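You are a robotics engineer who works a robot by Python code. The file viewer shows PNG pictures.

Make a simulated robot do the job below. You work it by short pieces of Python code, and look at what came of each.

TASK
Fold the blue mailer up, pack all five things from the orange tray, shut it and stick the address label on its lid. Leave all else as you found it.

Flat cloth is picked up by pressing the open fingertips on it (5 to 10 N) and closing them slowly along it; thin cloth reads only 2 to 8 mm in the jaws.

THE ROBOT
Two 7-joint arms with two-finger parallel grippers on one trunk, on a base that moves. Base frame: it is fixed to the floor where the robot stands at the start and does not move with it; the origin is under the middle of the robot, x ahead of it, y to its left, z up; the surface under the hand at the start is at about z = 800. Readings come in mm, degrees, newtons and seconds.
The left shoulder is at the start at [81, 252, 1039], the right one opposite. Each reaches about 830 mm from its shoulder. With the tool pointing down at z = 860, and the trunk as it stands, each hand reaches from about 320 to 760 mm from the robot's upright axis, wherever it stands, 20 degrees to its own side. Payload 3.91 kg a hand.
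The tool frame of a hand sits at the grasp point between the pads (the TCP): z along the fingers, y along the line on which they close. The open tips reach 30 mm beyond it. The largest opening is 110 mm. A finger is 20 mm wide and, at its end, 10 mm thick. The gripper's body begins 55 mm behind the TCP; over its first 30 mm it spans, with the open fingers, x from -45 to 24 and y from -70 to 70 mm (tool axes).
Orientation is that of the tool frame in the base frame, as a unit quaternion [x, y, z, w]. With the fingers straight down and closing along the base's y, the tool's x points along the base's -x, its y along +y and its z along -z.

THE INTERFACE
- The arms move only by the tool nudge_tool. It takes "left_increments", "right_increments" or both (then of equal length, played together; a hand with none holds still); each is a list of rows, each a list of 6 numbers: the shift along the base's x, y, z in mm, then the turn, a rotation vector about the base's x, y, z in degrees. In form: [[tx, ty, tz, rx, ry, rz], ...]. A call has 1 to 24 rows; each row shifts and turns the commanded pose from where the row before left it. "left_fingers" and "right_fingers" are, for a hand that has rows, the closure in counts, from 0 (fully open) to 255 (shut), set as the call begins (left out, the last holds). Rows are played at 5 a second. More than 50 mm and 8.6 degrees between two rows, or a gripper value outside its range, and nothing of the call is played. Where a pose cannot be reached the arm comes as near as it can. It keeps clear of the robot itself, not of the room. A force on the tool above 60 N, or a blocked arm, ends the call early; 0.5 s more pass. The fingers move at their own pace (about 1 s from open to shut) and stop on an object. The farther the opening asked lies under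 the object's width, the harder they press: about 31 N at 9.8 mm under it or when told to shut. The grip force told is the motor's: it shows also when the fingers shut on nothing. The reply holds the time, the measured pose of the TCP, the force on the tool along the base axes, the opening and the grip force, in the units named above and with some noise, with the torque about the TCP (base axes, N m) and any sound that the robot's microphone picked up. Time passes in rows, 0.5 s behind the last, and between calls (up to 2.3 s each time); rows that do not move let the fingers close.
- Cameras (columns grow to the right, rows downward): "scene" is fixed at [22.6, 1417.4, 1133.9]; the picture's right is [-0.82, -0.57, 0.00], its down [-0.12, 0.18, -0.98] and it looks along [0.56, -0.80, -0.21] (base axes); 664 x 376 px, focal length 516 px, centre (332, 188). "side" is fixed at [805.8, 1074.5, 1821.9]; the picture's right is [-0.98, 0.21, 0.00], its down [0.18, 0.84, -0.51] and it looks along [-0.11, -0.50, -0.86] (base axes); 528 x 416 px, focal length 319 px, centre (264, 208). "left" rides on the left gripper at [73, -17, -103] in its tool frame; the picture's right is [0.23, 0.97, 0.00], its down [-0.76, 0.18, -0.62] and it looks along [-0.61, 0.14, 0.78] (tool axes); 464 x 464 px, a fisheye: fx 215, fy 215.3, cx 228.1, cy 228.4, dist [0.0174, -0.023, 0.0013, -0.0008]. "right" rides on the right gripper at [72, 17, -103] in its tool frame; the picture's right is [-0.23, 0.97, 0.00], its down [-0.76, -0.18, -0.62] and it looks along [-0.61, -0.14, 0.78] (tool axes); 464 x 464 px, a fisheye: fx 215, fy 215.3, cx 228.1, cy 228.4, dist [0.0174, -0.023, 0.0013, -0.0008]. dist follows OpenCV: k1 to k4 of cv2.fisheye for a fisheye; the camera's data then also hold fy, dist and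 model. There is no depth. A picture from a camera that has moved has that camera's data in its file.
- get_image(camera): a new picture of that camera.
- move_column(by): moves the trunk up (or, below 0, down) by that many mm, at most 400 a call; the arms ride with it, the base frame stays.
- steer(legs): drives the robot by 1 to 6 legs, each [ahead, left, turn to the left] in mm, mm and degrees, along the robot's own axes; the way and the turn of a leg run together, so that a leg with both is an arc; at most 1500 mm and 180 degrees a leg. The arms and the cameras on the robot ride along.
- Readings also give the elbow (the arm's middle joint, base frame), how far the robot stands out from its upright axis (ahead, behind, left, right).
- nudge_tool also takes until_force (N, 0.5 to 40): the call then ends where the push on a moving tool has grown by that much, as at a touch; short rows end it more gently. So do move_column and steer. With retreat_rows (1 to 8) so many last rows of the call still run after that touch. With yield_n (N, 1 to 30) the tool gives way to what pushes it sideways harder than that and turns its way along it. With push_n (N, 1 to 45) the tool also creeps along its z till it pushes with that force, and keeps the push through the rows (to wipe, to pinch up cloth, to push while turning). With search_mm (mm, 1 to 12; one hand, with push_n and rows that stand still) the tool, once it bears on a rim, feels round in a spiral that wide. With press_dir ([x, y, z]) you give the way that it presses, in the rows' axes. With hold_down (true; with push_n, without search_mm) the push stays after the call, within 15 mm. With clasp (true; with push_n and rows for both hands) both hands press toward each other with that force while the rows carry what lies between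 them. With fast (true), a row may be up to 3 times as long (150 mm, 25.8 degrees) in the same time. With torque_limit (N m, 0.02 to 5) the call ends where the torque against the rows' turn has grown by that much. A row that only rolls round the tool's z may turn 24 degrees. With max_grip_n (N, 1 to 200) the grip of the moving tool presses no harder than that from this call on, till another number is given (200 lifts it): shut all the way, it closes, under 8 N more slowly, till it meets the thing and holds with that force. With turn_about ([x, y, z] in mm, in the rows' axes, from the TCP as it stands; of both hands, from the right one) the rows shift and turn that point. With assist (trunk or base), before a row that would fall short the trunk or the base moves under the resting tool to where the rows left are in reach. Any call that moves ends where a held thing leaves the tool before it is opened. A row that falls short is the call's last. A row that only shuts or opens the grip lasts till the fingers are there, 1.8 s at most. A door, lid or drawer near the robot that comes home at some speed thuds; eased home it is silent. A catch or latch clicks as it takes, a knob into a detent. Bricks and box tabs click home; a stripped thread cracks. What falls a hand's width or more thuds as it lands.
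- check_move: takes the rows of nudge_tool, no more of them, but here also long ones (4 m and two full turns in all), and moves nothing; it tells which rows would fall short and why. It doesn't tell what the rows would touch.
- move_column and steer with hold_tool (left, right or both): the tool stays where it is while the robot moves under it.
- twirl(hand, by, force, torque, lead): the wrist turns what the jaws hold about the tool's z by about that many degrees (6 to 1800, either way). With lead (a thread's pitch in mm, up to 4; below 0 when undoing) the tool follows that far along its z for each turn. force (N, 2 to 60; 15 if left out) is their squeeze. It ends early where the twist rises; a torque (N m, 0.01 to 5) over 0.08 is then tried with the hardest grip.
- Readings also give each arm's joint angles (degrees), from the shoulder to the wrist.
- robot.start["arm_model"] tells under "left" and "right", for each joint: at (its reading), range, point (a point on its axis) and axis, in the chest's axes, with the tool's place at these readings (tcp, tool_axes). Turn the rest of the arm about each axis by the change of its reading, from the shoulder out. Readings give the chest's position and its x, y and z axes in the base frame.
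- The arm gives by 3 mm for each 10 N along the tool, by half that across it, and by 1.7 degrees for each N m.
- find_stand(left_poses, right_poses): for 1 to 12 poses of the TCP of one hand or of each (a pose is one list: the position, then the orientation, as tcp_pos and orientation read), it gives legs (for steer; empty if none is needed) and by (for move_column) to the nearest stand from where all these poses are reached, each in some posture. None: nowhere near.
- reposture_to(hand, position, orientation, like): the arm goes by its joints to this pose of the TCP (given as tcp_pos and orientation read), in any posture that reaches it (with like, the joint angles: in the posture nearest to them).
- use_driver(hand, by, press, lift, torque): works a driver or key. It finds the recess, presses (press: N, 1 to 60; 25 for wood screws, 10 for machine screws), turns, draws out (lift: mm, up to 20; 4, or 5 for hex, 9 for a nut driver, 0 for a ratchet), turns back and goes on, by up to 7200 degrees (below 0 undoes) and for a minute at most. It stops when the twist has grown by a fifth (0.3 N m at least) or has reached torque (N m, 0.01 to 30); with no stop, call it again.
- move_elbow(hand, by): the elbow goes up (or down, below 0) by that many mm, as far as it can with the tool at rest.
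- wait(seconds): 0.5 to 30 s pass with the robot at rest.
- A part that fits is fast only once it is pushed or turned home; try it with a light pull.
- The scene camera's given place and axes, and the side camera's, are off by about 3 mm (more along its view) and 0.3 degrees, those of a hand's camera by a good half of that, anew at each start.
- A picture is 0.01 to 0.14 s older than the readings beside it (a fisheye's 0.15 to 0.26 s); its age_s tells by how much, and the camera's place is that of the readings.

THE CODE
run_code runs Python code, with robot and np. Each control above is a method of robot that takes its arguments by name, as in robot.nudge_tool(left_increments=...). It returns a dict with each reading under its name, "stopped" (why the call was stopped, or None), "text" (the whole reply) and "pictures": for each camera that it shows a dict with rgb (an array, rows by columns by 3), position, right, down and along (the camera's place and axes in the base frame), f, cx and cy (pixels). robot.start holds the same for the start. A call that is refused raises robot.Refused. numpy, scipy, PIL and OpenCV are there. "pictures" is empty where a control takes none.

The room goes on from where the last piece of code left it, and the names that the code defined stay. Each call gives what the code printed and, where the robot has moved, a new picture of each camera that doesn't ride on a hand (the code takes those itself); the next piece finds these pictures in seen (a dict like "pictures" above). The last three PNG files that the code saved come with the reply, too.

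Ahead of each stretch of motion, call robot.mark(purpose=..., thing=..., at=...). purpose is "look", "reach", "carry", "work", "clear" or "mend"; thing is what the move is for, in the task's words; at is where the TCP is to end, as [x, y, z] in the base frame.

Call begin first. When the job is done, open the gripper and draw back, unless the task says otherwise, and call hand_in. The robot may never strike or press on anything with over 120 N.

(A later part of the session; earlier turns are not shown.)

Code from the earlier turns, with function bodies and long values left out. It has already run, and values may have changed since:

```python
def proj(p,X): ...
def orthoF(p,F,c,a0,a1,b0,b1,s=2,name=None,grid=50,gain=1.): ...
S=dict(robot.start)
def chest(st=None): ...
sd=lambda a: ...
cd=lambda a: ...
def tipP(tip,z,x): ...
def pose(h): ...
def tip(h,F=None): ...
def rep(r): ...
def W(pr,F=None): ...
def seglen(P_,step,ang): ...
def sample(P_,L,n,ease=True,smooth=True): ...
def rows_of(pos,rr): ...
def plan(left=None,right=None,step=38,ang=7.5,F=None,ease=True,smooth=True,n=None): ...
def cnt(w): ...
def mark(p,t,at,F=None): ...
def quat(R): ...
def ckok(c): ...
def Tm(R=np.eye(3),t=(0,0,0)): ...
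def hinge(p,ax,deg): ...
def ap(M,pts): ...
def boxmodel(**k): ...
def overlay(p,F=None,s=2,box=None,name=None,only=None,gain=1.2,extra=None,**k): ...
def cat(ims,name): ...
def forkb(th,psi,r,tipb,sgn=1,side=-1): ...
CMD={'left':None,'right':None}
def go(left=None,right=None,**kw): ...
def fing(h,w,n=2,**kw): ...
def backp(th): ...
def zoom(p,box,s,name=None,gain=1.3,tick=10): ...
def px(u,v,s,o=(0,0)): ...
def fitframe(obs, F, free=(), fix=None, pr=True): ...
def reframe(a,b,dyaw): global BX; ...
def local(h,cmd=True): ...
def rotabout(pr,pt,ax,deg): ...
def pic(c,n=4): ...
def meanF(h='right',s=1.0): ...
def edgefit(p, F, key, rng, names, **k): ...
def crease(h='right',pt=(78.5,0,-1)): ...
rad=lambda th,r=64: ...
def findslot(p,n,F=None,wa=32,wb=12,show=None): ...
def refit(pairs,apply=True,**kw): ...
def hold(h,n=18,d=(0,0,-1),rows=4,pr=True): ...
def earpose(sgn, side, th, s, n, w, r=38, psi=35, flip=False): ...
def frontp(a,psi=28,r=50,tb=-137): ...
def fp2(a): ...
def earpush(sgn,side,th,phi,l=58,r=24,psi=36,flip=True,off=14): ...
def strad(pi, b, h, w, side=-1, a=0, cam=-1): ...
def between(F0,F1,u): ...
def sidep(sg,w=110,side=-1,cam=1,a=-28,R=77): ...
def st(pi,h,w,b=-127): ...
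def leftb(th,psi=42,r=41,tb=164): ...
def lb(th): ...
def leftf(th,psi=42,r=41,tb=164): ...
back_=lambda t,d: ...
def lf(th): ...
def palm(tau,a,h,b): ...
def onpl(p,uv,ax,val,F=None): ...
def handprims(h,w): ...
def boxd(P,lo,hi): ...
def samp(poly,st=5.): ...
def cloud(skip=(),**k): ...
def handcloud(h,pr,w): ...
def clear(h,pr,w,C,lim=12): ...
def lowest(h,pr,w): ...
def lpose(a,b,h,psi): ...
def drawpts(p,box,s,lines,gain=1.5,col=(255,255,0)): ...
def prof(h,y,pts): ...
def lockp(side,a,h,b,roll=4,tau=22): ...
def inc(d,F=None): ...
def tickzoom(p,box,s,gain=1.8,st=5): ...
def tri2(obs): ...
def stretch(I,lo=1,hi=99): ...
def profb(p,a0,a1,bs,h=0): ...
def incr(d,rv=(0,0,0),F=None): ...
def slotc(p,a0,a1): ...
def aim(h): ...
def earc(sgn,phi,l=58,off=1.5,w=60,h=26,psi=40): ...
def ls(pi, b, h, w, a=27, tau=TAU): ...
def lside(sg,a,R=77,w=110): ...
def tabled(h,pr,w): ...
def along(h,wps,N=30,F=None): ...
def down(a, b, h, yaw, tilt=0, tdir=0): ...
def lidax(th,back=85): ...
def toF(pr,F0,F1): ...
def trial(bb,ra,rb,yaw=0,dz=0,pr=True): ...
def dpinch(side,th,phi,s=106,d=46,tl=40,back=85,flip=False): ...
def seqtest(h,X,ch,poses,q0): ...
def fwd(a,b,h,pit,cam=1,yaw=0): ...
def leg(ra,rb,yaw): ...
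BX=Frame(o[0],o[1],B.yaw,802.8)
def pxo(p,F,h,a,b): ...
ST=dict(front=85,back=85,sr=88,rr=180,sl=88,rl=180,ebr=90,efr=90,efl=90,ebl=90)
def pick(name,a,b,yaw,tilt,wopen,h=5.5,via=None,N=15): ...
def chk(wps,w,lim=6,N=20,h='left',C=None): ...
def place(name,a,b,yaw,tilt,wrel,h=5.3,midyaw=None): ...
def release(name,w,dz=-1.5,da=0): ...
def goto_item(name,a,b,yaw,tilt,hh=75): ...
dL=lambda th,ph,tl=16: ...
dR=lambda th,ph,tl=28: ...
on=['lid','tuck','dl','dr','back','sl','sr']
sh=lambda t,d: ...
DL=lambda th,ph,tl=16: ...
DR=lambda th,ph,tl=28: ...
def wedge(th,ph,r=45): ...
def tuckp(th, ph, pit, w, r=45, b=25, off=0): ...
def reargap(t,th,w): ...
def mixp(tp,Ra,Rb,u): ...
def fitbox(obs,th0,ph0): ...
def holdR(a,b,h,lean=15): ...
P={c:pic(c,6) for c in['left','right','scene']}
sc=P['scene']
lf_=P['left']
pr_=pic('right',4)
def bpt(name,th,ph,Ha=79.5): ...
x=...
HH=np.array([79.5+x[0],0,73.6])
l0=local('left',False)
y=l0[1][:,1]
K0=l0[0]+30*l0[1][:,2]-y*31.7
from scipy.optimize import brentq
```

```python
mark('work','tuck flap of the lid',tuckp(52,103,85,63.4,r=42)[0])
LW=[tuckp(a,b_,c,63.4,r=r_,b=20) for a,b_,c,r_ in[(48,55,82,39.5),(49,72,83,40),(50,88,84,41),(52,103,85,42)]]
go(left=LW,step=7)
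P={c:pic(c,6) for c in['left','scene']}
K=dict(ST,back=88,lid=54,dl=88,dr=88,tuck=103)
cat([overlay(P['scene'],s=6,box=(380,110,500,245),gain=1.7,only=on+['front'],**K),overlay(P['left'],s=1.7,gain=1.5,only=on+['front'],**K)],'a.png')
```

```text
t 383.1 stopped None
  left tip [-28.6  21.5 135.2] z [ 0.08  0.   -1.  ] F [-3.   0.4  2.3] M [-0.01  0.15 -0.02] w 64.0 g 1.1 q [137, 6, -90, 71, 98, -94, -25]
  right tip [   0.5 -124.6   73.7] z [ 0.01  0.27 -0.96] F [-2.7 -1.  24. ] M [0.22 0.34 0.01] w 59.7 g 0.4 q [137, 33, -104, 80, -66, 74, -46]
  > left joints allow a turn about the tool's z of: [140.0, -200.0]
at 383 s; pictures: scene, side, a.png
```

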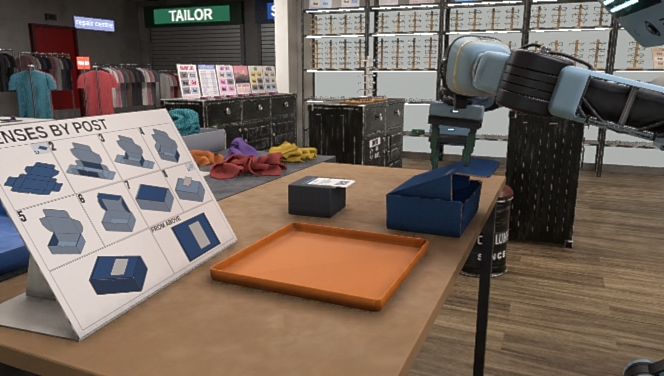

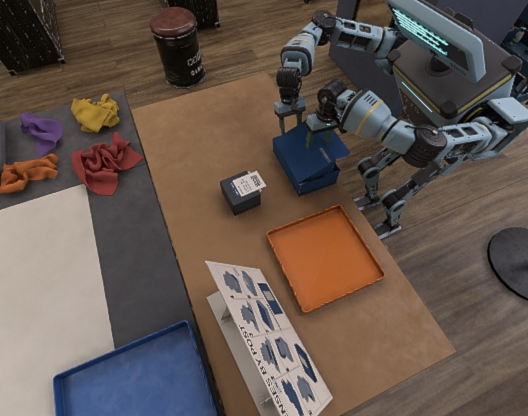

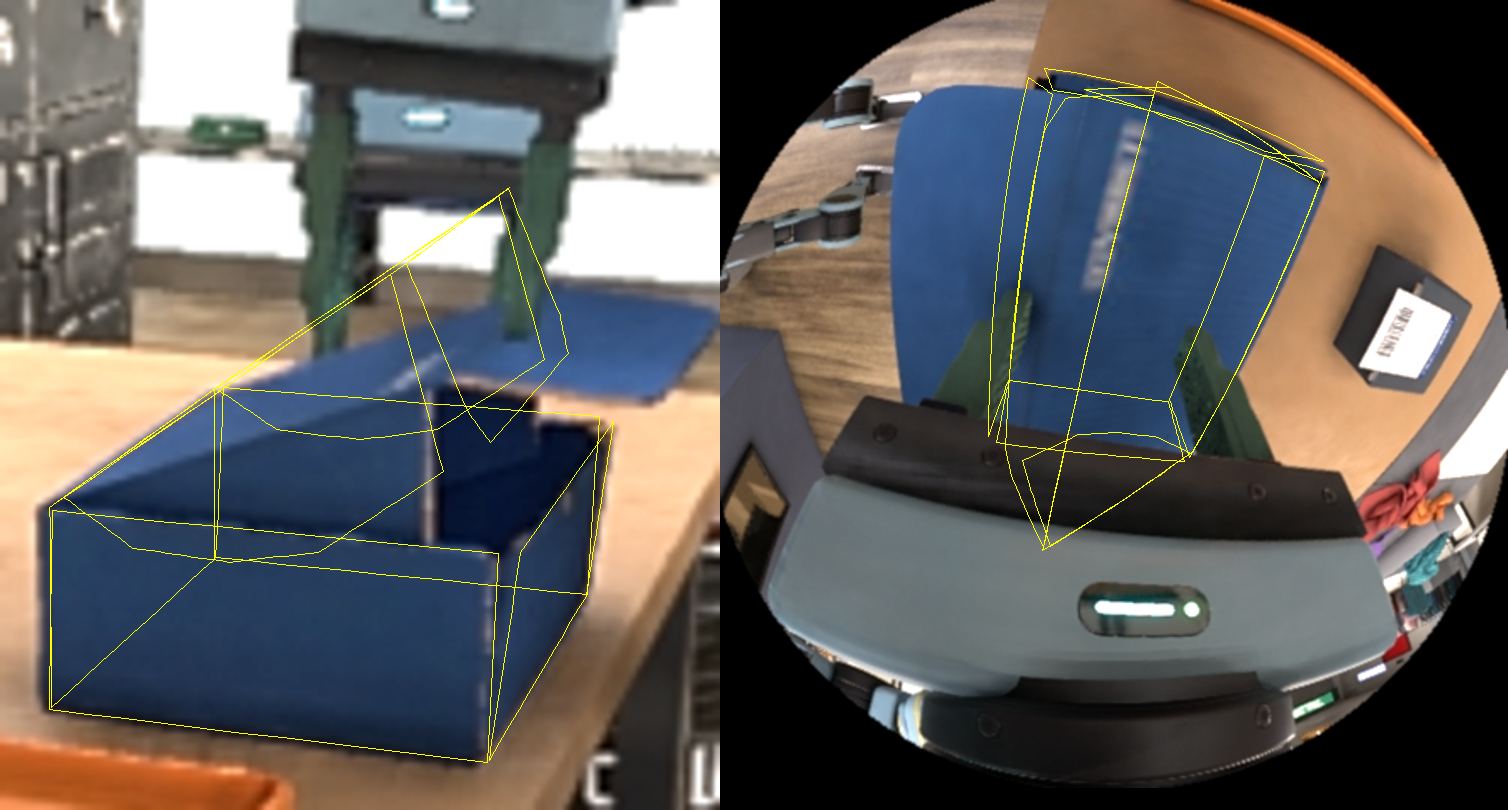

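```python
mark('mend','tuck flap of the lid',[-80,20,185])
def vp(a,h,pit,b=20): return tipP([a,b,h],[cd(pit),0,-sd(pit)],[0,1,0])
go(left=[vp(-33,160,86),vp(-50,190,88)],step=18,pr=False)
P={c:pic(c,6) for c in['left','scene']}
cat([tickzoom(P['scene'],(380,115,510,245),6,gain=1.8,st=10),tickzoom(P['left'],(90,30,370,300),2.9,gain=1.6,st=20)],'a.png');rep(S)
```

```text
t 385.3 stopped None
  left tip [-50.2  21.6 188.8] z [ 0.04 -0.   -1.  ] F [0.3 0.1 0.5] M [-0.01 -0.01  0.01] w 63.8 g 0.0 q [141, 6, -87, 70, 104, -99, -25]
  right tip [   0.5 -124.8   73.7] z [ 0.01  0.27 -0.96] F [-1.1 -1.2 24.1] M [0.21 0.38 0.01] w 59.7 g 0.1 q [137, 33, -104, 80, -66, 74, -46]
  > left joints allow a turn about the tool's z of: [140.0, -210.0]
at 385 s; pictures: scene, side, a.png
```

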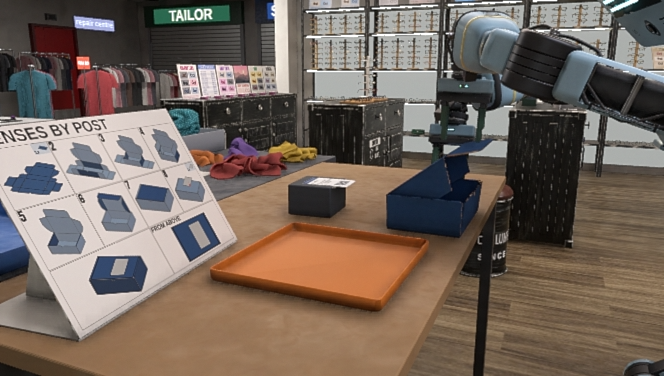

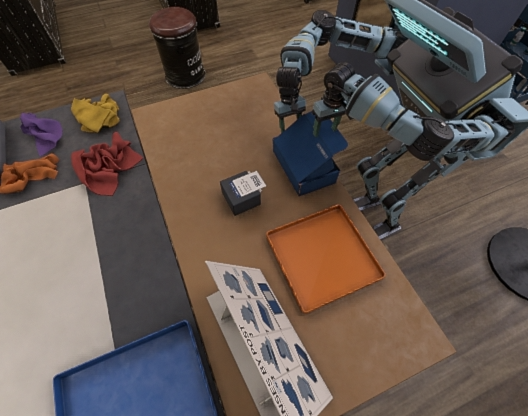

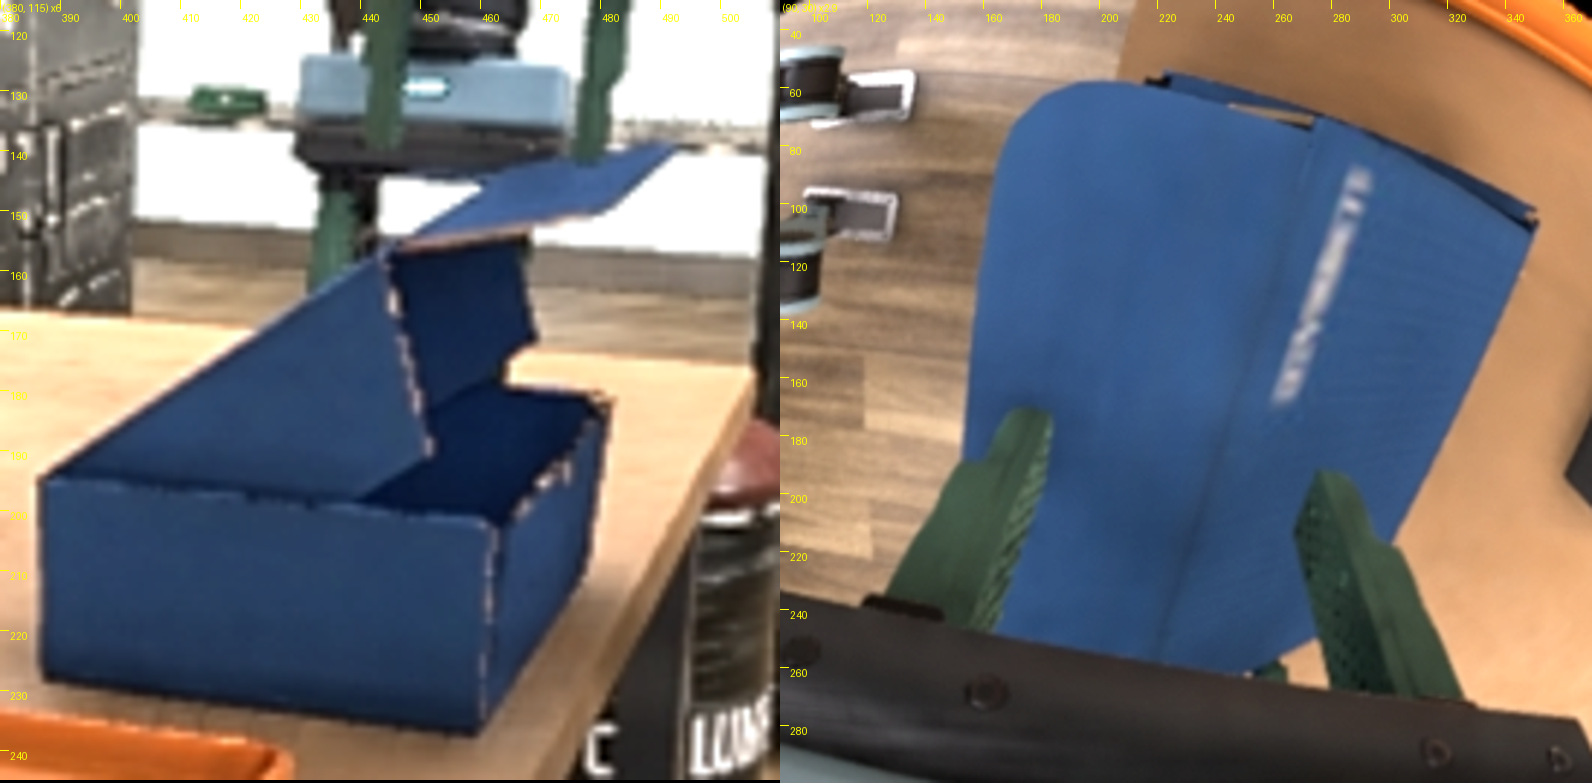

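```python
sc=P['scene'];lf_=P['left']
x=fitbox([(sc,'LBb',(387,228.2)),(sc,'LFb',(460,237.4)),(sc,'RFb',(478,209.5)),(sc,'crL',(446.5,156)),(sc,'crR',(464,142.5)),(sc,'tipL',(481,149.3)),(sc,'tipR',(492.5,138.8)),(lf_,'crL',(273.5,73.5)),(lf_,'tipL',(168.5,76)),(lf_,'hL',(351,106))],53,22)
HH=np.array([79.5+x[0],0,73.6]);TH,PH=x[3],x[4]
def edge(th,ph): Cc,u,n,K=wedge(th,ph,70);return Cc+70*u
print(edge(TH,PH))
def hook(th,ph,pit,w=110,dep=9,off=0,b=20):
    E=edge(th,ph);y=np.array([sd(pit),0,cd(pit)]);z=np.array([cd(pit),0,-sd(pit)])
    return tipP(E+z*dep+y*(w/2-0.8-off)+[0,b,0],z,[0,1,0])
SEQ=[(TH,PH,96,12,8),(TH,PH+4,96,11,0),(54,42,90,10,0),(55,60,82,10,0),(56,78,74,9,0),(57,92,70,9,0),(58,104,68,9,0)]
for th,ph,pit,dep,off in SEQ:
    t=hook(th,ph,pit,dep=dep,off=off);C=cloud(**dict(ST,back=88,lid=th+2,dl=88,dr=88,tuck=ph));C['R']=handcloud('right',local('right',False),60)
    print(round(th),round(ph),'E',edge(th,ph)[[0,2]].round(0),'rear gap',reargap(t,th,110),'front low',(t[0]+30*t[1][:,2]-t[1][:,1]*65)[[0,2]].round(0),clear('left',t,110,C,8))
print(*seqtest('left',BX,chest(),[hook(a,b_,c,dep=d,off=e) for a,b_,c,d,e in SEQ],S['left_joint angles']),sep='\n')
```

```text
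[ 5.2 -1.8 -0.4 53.4 23.4] [-1.3  0.9 -1.7  0.7 -1.5  0.5  0.  -0.   0.6  0.5  1.4 -0.2  0.8 -0.1
  1.8  0.8 -2.2 -0.1  0.2 -0.2  0.   0. ]
[-106.20630863    0.          180.94525013]
53 23 E [-106.  181.] rear gap (np.float64(12.0), np.float64(29.0)) front low [-126.  171.] ['f-/tuck 6']
53 27 E [-107.  176.] rear gap (np.float64(12.5), np.float64(37.0)) front low [-119.  166.] ['f-/tuck -2']
54 42 E [-109.  156.] rear gap (np.float64(7.8), np.float64(42.0)) front low [-119.  146.] ['f-/tuck -2']
55 60 E [-104.  132.] rear gap (np.float64(5.0), np.float64(52.0)) front low [-113.  120.] ['f+/lid 8', 'f-/tuck -2']
56 78 E [-92. 111.] rear gap (np.float64(7.9), np.float64(63.0)) front low [-100.   99.] ['f-/tuck -2']
57 92 E [-80.  97.] rear gap (np.float64(10.3), np.float64(75.0)) front low [-87.  85.] ['f-/tuck -2']
58 104 E [-67.  88.] rear gap (np.float64(13.6), np.float64(88.0)) front low [-73.  76.] ['f-/tuck -2']
 0.0 [138, 5, -87, 66, 107, -102, -26]
 0.0 [138, 4, -88, 64, 107, -102, -28]
 0.0 [137, 7, -89, 73, 103, -97, -23]
 0.0 [137, 9, -91, 81, 96, -91, -18]
 0.0 [137, 11, -93, 87, 88, -86, -14]
 0.0 [137, 11, -95, 88, 84, -84, -12]
 0.0 [136, 11, -96, 87, 81, -82, -13]
at 385 s; pictures: none, as the robot has not moved
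```

```python
import inspect
print(TH,PH,HH,SEQ)
print(tip('left',BX),tip('right',BX))
```

```text
53.36565300284113 23.379974326019173 [84.70538153  0.         73.6       ] [(np.float64(53.36565300284113), np.float64(23.379974326019173), 96, 12, 8), (np.float64(53.36565300284113), np.float64(27.379974326019173), 96, 11, 0), (54, 42, 90, 10, 0), (55, 60, 82, 10, 0), (56, 78, 74, 9, 0), (57, 92, 70, 9, 0), (58, 104, 68, 9, 0)]
[-50.21572986  21.58596387 188.81877854] [   0.49232918 -124.75877319   73.72466649]
at 385 s; pictures: none, as the robot has not moved
```

```python
ps=pic('scene');pd=pic('side');pl=pic('left');prr=pic('right')
from PIL import Image
Image.fromarray(ps['rgb']).resize((1328,752),Image.LANCZOS).save('a.png')
Image.fromarray(pd['rgb']).resize((1056,832),Image.LANCZOS).save('b.png')
Image.fromarray(np.hstack([pl['rgb'],prr['rgb']])).resize((1856,928),Image.LANCZOS).save('c.png')
```

```text
at 385 s; pictures: a.png, b.png, c.png
```

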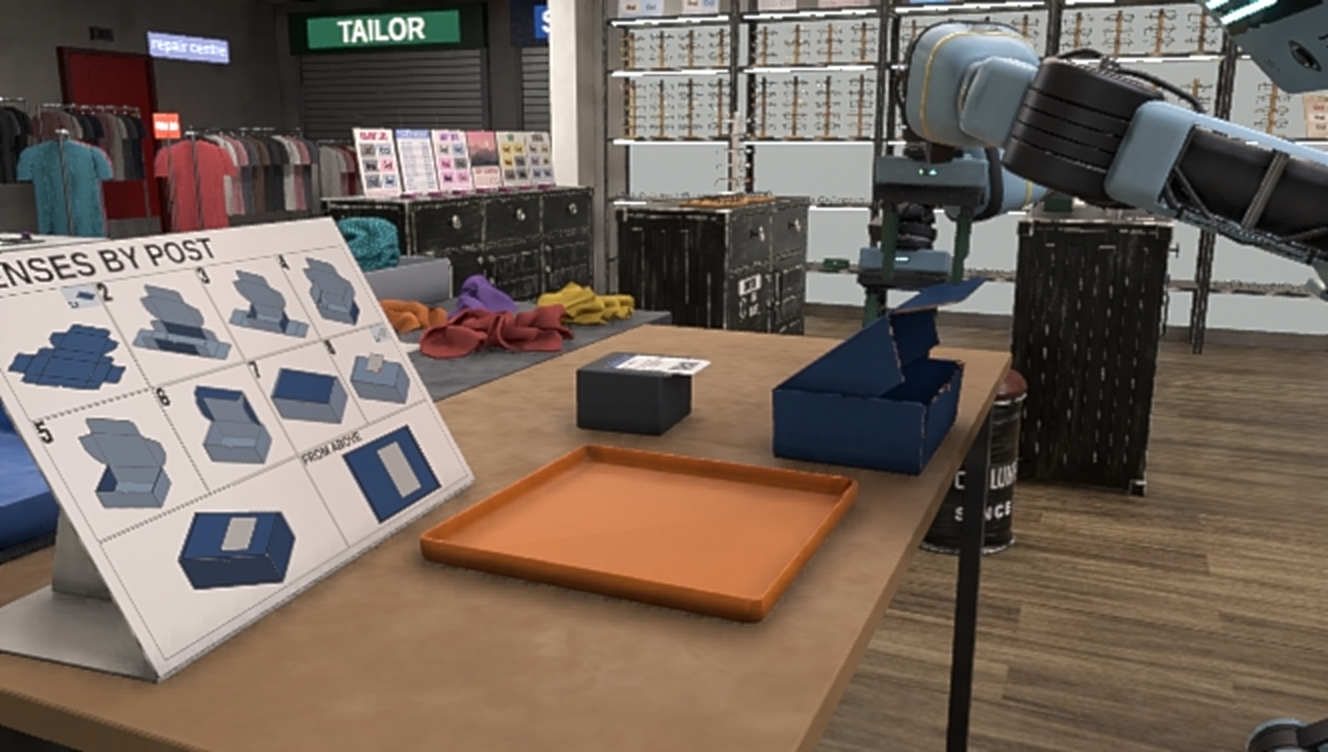

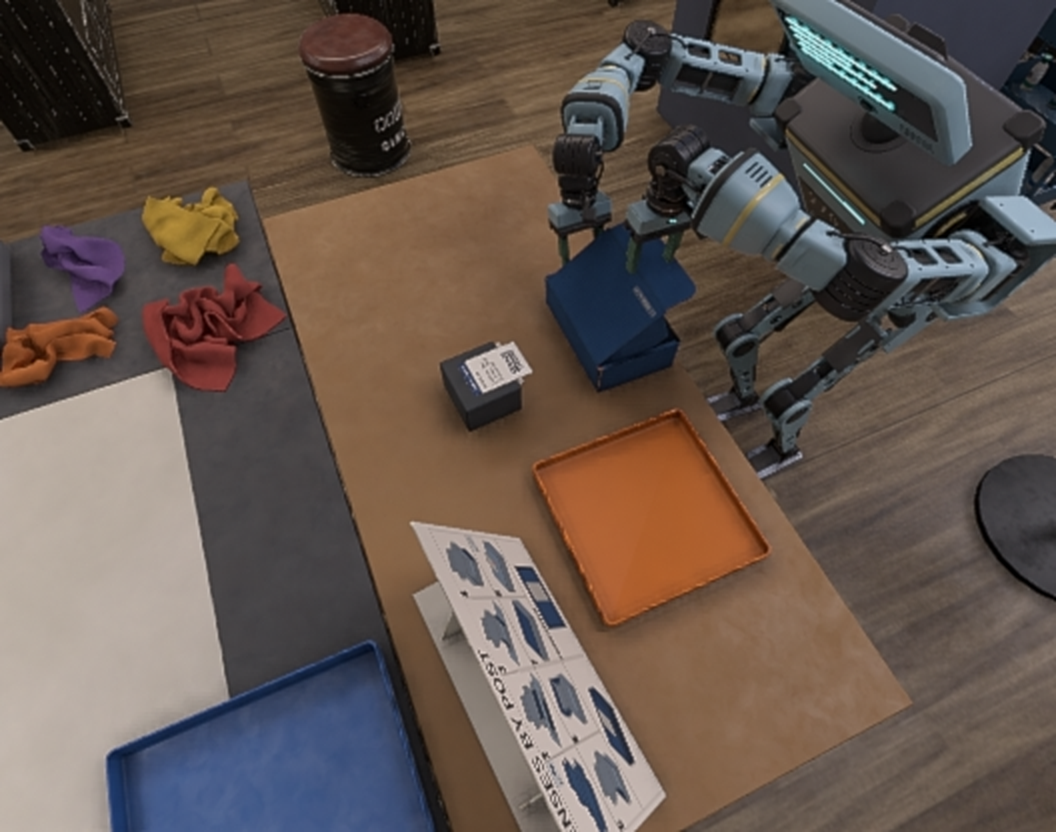

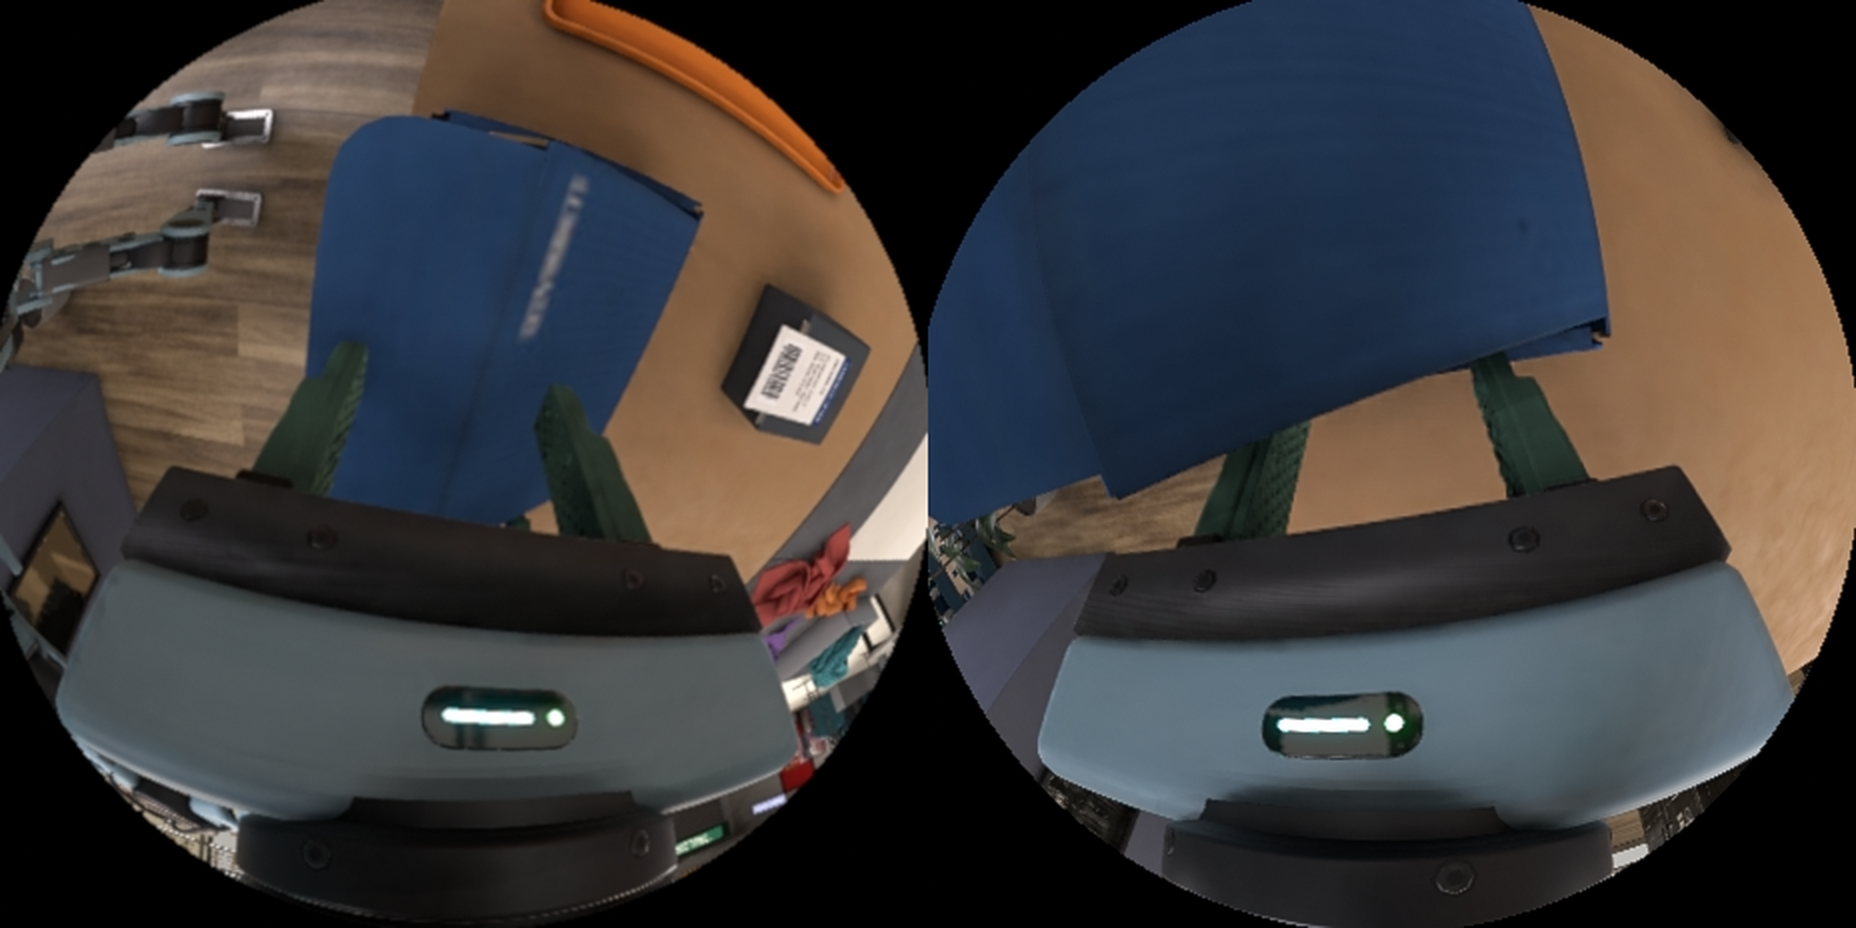

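```python
for s in SEQ:
    t=hook(s[0],s[1],s[2],dep=s[3],off=s[4]);T=t[0]+30*t[1][:,2];y=t[1][:,1]*np.sign(t[1][0,1])
    print(np.round(s,0),'edge',edge(s[0],s[1]).round(0),'tip',T.round(0),'front',(T-55*y).round(0),'rear',(T+55*y).round(0),reargap(t,s[0],110))
print(S['left_contact_force'],S['right_contact_force'],S['left_joint angles'])
a=overlay(ps,s=6,box=(370,120,510,250),gain=1.6,**dict(ST,back=88,lid=TH+2,dl=88,dr=88,tuck=PH));b=tickzoom(ps,(370,120,510,250),6,gain=1.8,st=10);cat([a,b],'a.png')
```

```text
[53. 23. 96. 12.  8.] edge [-106.    0.  181.] tip [-62.  20. 164.] front [-116.   20.  170.] rear [ -7.  20. 158.] (np.float64(12.0), np.float64(29.0))
[53. 27. 96. 11.  0.] edge [-107.    0.  176.] tip [-54.  20. 160.] front [-109.   20.  165.] rear [  0.  20. 154.] (np.float64(12.5), np.float64(37.0))
[54 42 90 10  0] edge [-109.    0.  156.] tip [-54.  20. 146.] front [-109.   20.  146.] rear [  1.  20. 146.] (np.float64(7.8), np.float64(42.0))
[55 60 82 10  0] edge [-104.    0.  132.] tip [-49.  20. 129.] front [-103.   20.  122.] rear [  5.  20. 137.] (np.float64(5.0), np.float64(52.0))
[56 78 74  9  0] edge [-92.   0. 111.] tip [-38.  20. 117.] front [-91.  20. 102.] rear [ 15.  20. 132.] (np.float64(7.9), np.float64(63.0))
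[57 92 70  9  0] edge [-80.   0.  97.] tip [-26.  20. 107.] front [-77.  20.  88.] rear [ 26.  20. 126.] (np.float64(10.3), np.float64(75.0))
[ 58 104  68   9   0] edge [-67.   0.  88.] tip [-13.  20. 100.] front [-64.  20.  79.] rear [ 38.  20. 121.] (np.float64(13.6), np.float64(88.0))
[0.3, 0.2, 0.5] [-0.8, -1.4, 24.1] [141.4, 6.0, -87.4, 69.8, 103.7, -99.4, -24.7]
at 385 s; pictures: a.png
```

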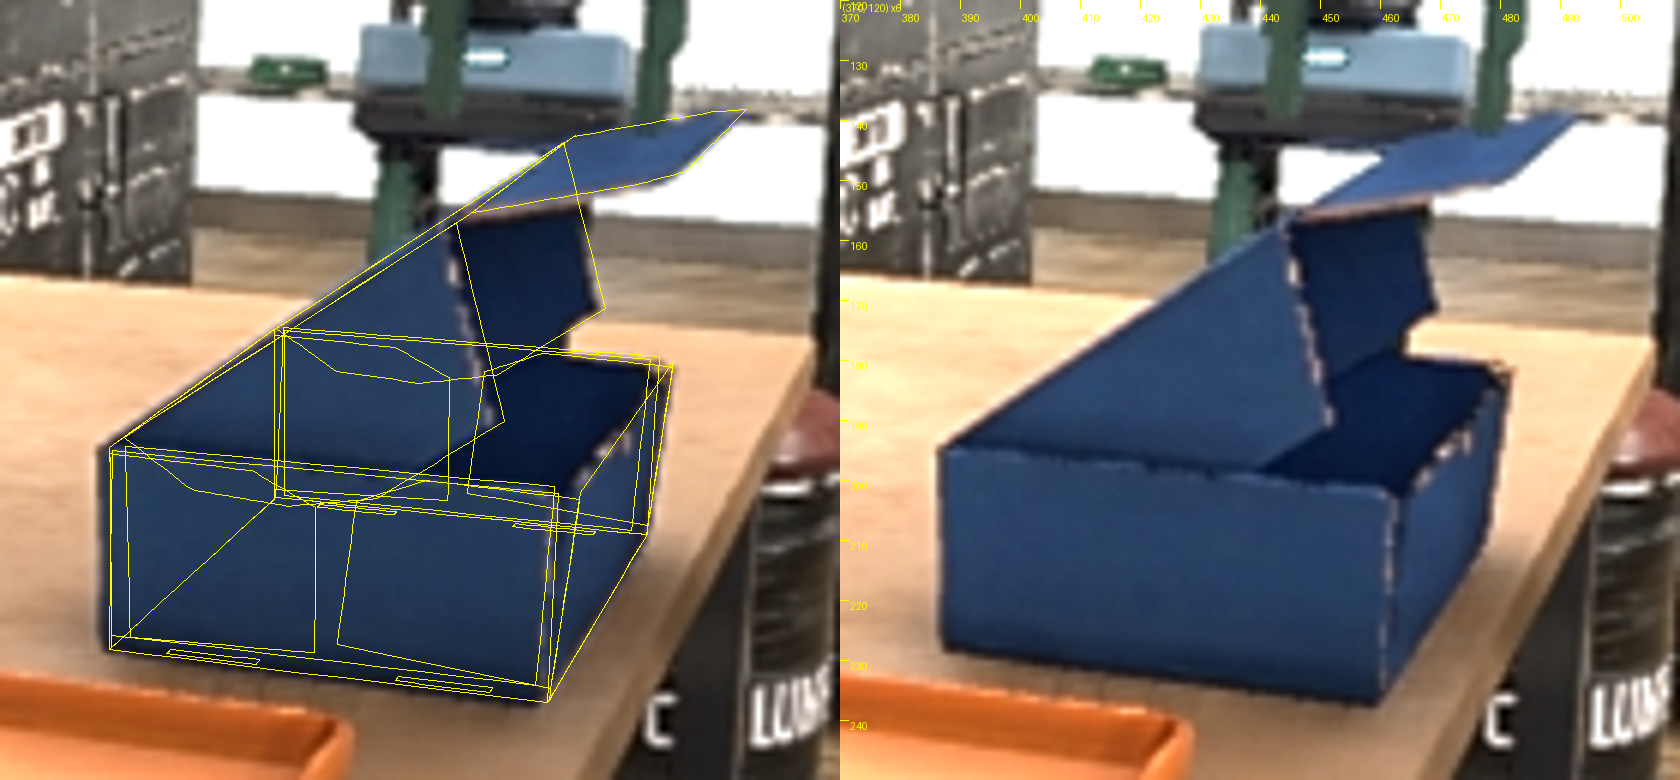

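```python
HK=lambda s:hook(s[0],s[1],s[2],dep=s[3],off=s[4])
mark('reach','tuck flap of the mailer lid',HK(SEQ[0])[0])
r=go(left=[vp(-62,187,94),HK(SEQ[0])],lw=110,n=7,max_grip_n=40)
mark('work','tuck flap of the mailer lid',HK(SEQ[3])[0])
r=go(left=[HK(s) for s in SEQ[1:4]],n=10,until_force=18)
ps=pic('scene');pl=pic('left')
cat([tickzoom(ps,(370,100,510,250),6,gain=1.8,st=10),zoom(pl,(0,0,464,464),1.9,gain=1.6)],'a.png')
```

```text
t 387.2 stopped None
  left tip [-58.5  19.  162.7] z [-0.1   0.01 -0.99] F [ 0.2 -0.6  0.1] M [ 0.04 -0.01  0.01] w 109.9 g 0.1 q [138, 4, -87, 65, 107, -103, -26]
  right tip [   0.5 -124.9   73.7] z [ 0.01  0.27 -0.96] F [-0.4 -1.6 23.8] M [0.23 0.35 0.04] w 59.7 g 0.2 q [137, 33, -104, 80, -66, 74, -46]
  > left joints allow a turn about the tool's z of: [140.0, -220.0]
t 389.6 stopped None
  left tip [-47.5  20.5 127.6] z [ 0.14  0.   -0.99] F [1.3 1.  1.7] M [ 0.06 -0.17  0.01] w 109.9 g 0.0 q [138, 9, -91, 81, 96, -91, -18]
  right tip [   0.5 -124.8   73.7] z [ 0.01  0.27 -0.96] F [-1.1 -1.7 24.4] M [0.22 0.35 0.01] w 59.7 g 0.8 q [137, 33, -104, 80, -66, 74, -46]
  > left joints allow a turn about the tool's z of: [150.0, -190.0]
at 390 s; pictures: scene, side, a.png
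```

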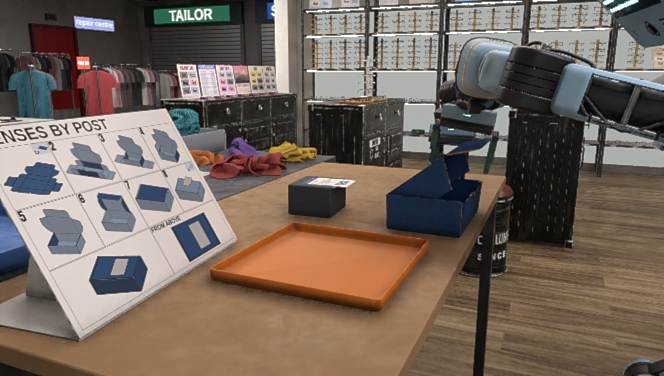

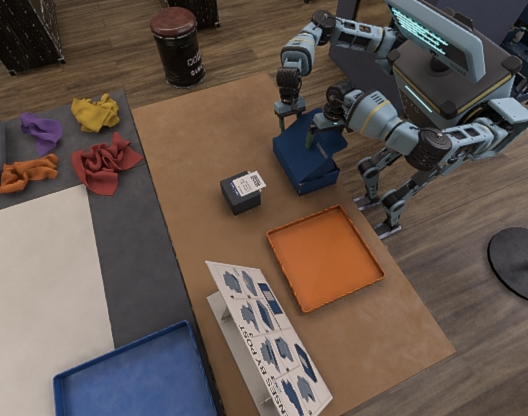

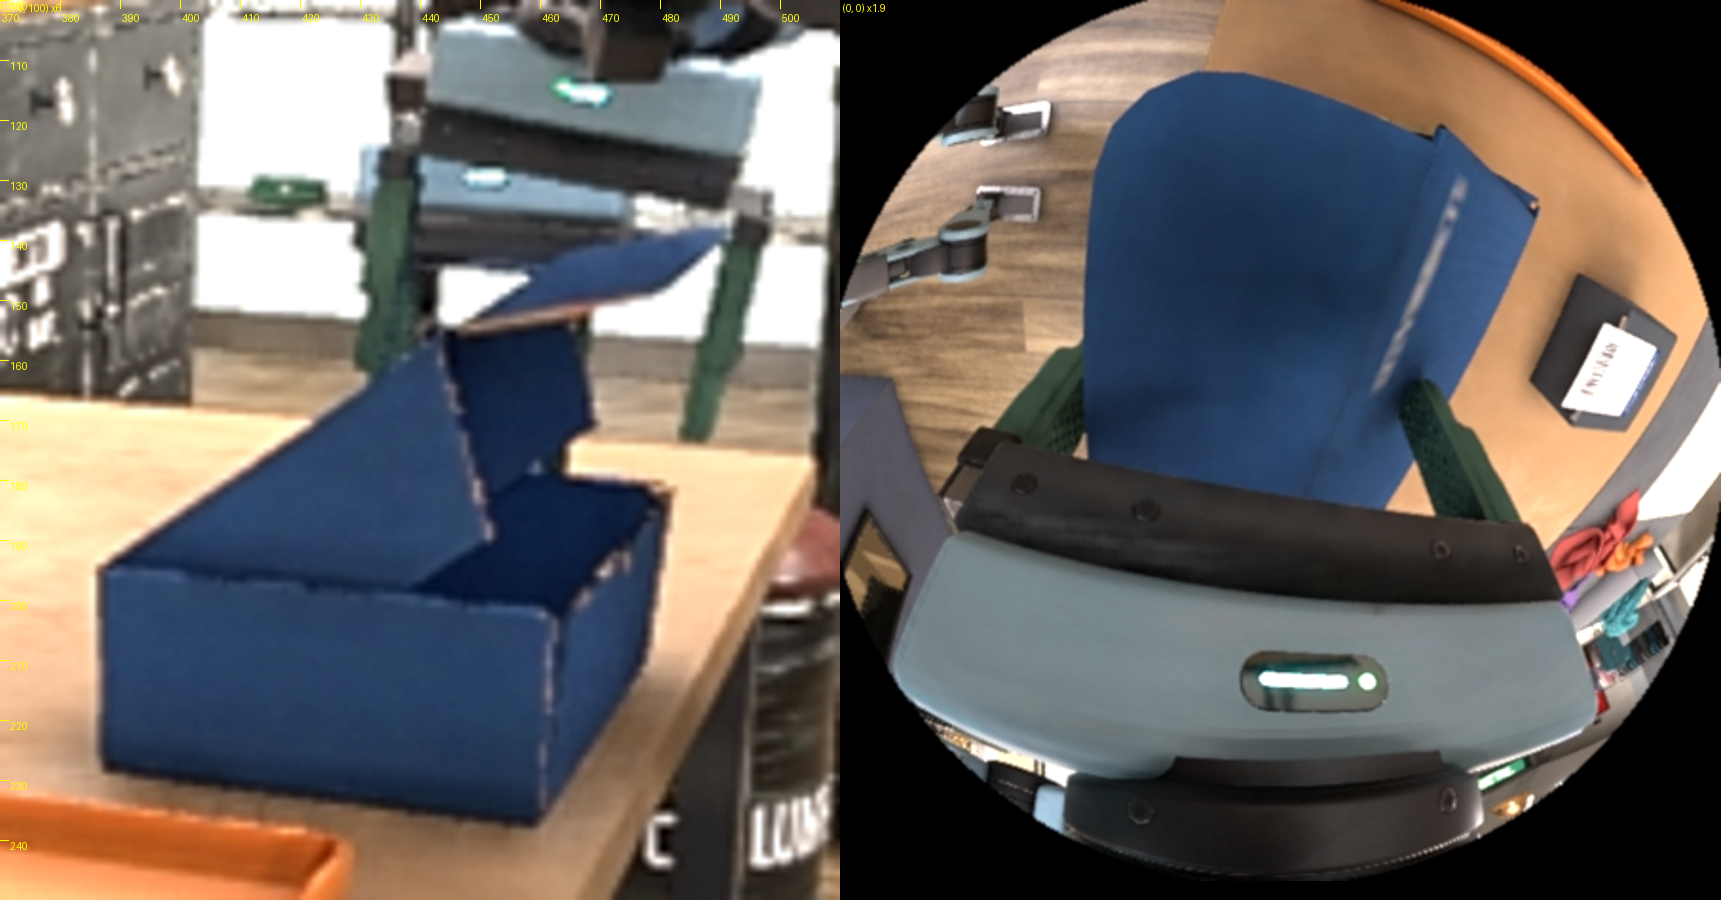

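```python
pd=pic('side')
a=tickzoom(ps,(420,120,510,200),10,gain=1.6,st=5)
b=tickzoom(pl,(100,20,400,300),3,gain=2.0,st=20)
cat([a,b],'a.png')
```

```text
at 390 s; pictures: a.png
```

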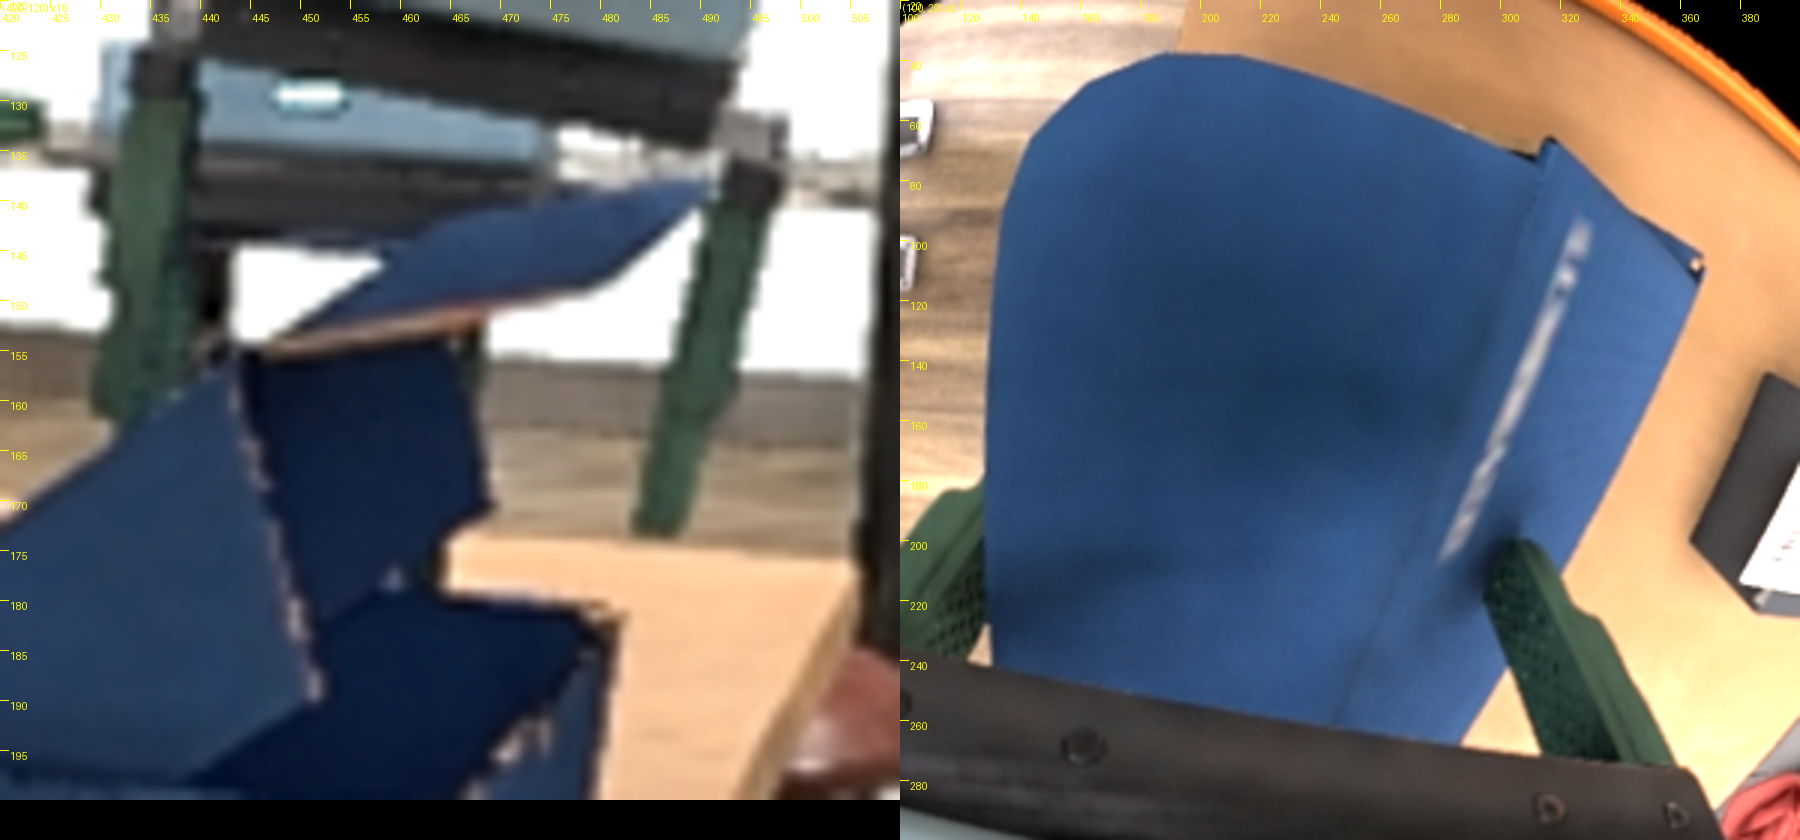

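```python
print(S['clock'],tip('left',BX),CMD['left'] is None)
ps=pic('scene');pl=pic('left')
x=fitbox([(ps,'crL',(444.8,155.3)),(ps,'tipR',(491.8,138)),(ps,'tipL',(480,148.8)),(ps,'LBb',(386.8,228)),(ps,'LFb',(459.8,237)),(pl,'crL',(312,73.5)),(pl,'tipL',(134,90))],53,23)
H0=np.array([79.5+x[0],0,73.6]);th,ph=x[3:5]
Cc=H0+153*np.array([-sd(th),0,cd(th)]);E=Cc+70*np.array([-sd(th+ph),0,cd(th+ph)]);print(H0,Cc,E)
p,R=local('left',False);print(p,R.round(3));print('edge in tool',(E+[0,20,0]-p)@R)
# where is the edge relative to the finger, from the hand camera alone: edge pixels near the finger
for uv in [(129,180),(129,200),(129,225),(131,240),(130,140)]:
    print(uv,onpl.__doc__ if 0 else '',end=' ')
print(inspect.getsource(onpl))
```

```text
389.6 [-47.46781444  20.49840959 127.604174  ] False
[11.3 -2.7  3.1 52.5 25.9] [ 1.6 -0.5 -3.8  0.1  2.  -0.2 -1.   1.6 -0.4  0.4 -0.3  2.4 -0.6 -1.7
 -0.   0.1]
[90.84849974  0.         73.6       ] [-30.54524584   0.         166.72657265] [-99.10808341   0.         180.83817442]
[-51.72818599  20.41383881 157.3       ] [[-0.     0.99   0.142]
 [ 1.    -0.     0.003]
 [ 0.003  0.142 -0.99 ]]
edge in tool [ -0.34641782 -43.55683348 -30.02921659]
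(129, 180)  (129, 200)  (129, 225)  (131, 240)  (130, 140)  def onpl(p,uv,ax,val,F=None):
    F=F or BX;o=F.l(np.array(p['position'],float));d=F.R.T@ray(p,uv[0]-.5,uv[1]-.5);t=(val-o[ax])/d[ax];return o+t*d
at 390 s; pictures: none, as the robot has not moved
```

```python
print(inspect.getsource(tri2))
prr=pic('right');pd=pic('side')
print('crL',tri2(ps,(444.8,155.3),pl,(312,73.5)))
print('tipL',tri2(ps,(480,148.8),pl,(134,90)))
for hh in (176,180,184):
    print(hh,[onpl(pl,uv,2,hh).round(1).tolist() for uv in [(134,90),(130,140),(128.5,180),(129,225),(131,240)]])
for hh in (162,166,170):
    print(hh,[onpl(pl,uv,2,hh).round(1).tolist() for uv in [(312,73.5),(297,130),(277,190),(260,232),(246,260)]])
# finger outlines in scene picture
p,R=local('left',False)
for nm,q in (('front tip in',(0,-55,30)),('front tip out',(0,-65,30)),('front 60 in',(0,-55,-30)),('rear tip in',(0,55,30))):
    P=p+R@np.array(q,float);print(nm,P.round(1),(proj(ps,BX.w(P))+.5).round(1),(proj(pl,BX.w(P))+.5).round(1))
cat([tickzoom(prr,(0,0,464,300),2.2,gain=2,st=20),tickzoom(pd,(260,90,360,200),6,gain=1.8,st=10)],'a.png')
```

```text
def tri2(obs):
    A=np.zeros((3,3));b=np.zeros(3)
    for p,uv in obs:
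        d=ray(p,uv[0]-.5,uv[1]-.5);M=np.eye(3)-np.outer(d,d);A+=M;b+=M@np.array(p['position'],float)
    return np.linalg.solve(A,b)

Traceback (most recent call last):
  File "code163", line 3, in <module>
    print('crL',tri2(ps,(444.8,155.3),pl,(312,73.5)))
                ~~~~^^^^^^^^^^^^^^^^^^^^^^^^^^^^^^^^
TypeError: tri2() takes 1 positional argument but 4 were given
at 390 s; pictures: none, as the robot has not moved
```

```python
print('crL',BX.l(tri2([(ps,(444.8,155.3)),(pl,(312,73.5))])))
print('tipL',BX.l(tri2([(ps,(480,148.8)),(pl,(134,90))])))
for hh in (176,180,184):
    print(hh,[onpl(pl,uv,2,hh).round(1).tolist() for uv in [(134,90),(130,140),(128.5,180),(129,225),(131,240)]])
for hh in (162,166,170):
    print(hh,[onpl(pl,uv,2,hh).round(1).tolist() for uv in [(312,73.5),(297,130),(277,190),(260,232),(246,260)]])
p,R=local('left',False)
for nm,q in (('front tip in',(0,-55,30)),('front tip out',(0,-65,30)),('front 60 in',(0,-55,-30)),('rear tip in',(0,55,30))):
    P=p+R@np.array(q,float);print(nm,P.round(1),(proj(ps,BX.w(P))+.5).round(1),(proj(pl,BX.w(P))+.5).round(1))
cat([tickzoom(prr,(0,0,464,300),2.2,gain=2,st=20),tickzoom(pd,(260,90,360,200),6,gain=1.8,st=10)],'a.png')
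```

```text
crL [-34.55979184 106.53597245 165.2618812 ]
tipL [-101.80717603   83.89161588  180.66706578]
176 [[-105.0, 83.2, 176.0], [-104.8, 63.4, 176.0], [-105.2, 45.5, 176.0], [-105.9, 20.7, 176.0], [-105.5, 10.7, 176.0]]
180 [[-103.9, 83.5, 180.0], [-103.8, 64.6, 180.0], [-104.1, 47.6, 180.0], [-104.8, 24.1, 180.0], [-104.4, 14.5, 180.0]]
184 [[-102.9, 83.8, 184.0], [-102.7, 65.9, 184.0], [-103.0, 49.8, 184.0], [-103.7, 27.4, 184.0], [-103.3, 18.4, 184.0]]
162 [[-34.3, 106.9, 162.0], [-32.3, 77.4, 162.0], [-31.0, 43.0, 162.0], [-31.0, 12.7, 162.0], [-32.6, -13.1, 162.0]]
166 [[-36.3, 106.2, 166.0], [-34.4, 77.9, 166.0], [-33.1, 44.9, 166.0], [-33.2, 15.9, 166.0], [-34.7, -8.9, 166.0]]
170 [[-38.3, 105.5, 170.0], [-36.5, 78.5, 170.0], [-35.3, 46.8, 170.0], [-35.3, 19.1, 170.0], [-36.8, -4.6, 170.0]]
front tip in [-101.9   20.5  119.8] [483.1 172.5] [153.2 175.6]
front tip out [-111.8   20.5  118.4] [487.8 173.5] [140.  173.6]
front 60 in [-110.4   20.4  179.2] [489.  145.6] [118.8 228.9]
rear tip in [  7.   20.5 135.4] [433.6 162.1] [299.7 205.7]
at 390 s; pictures: a.png
```

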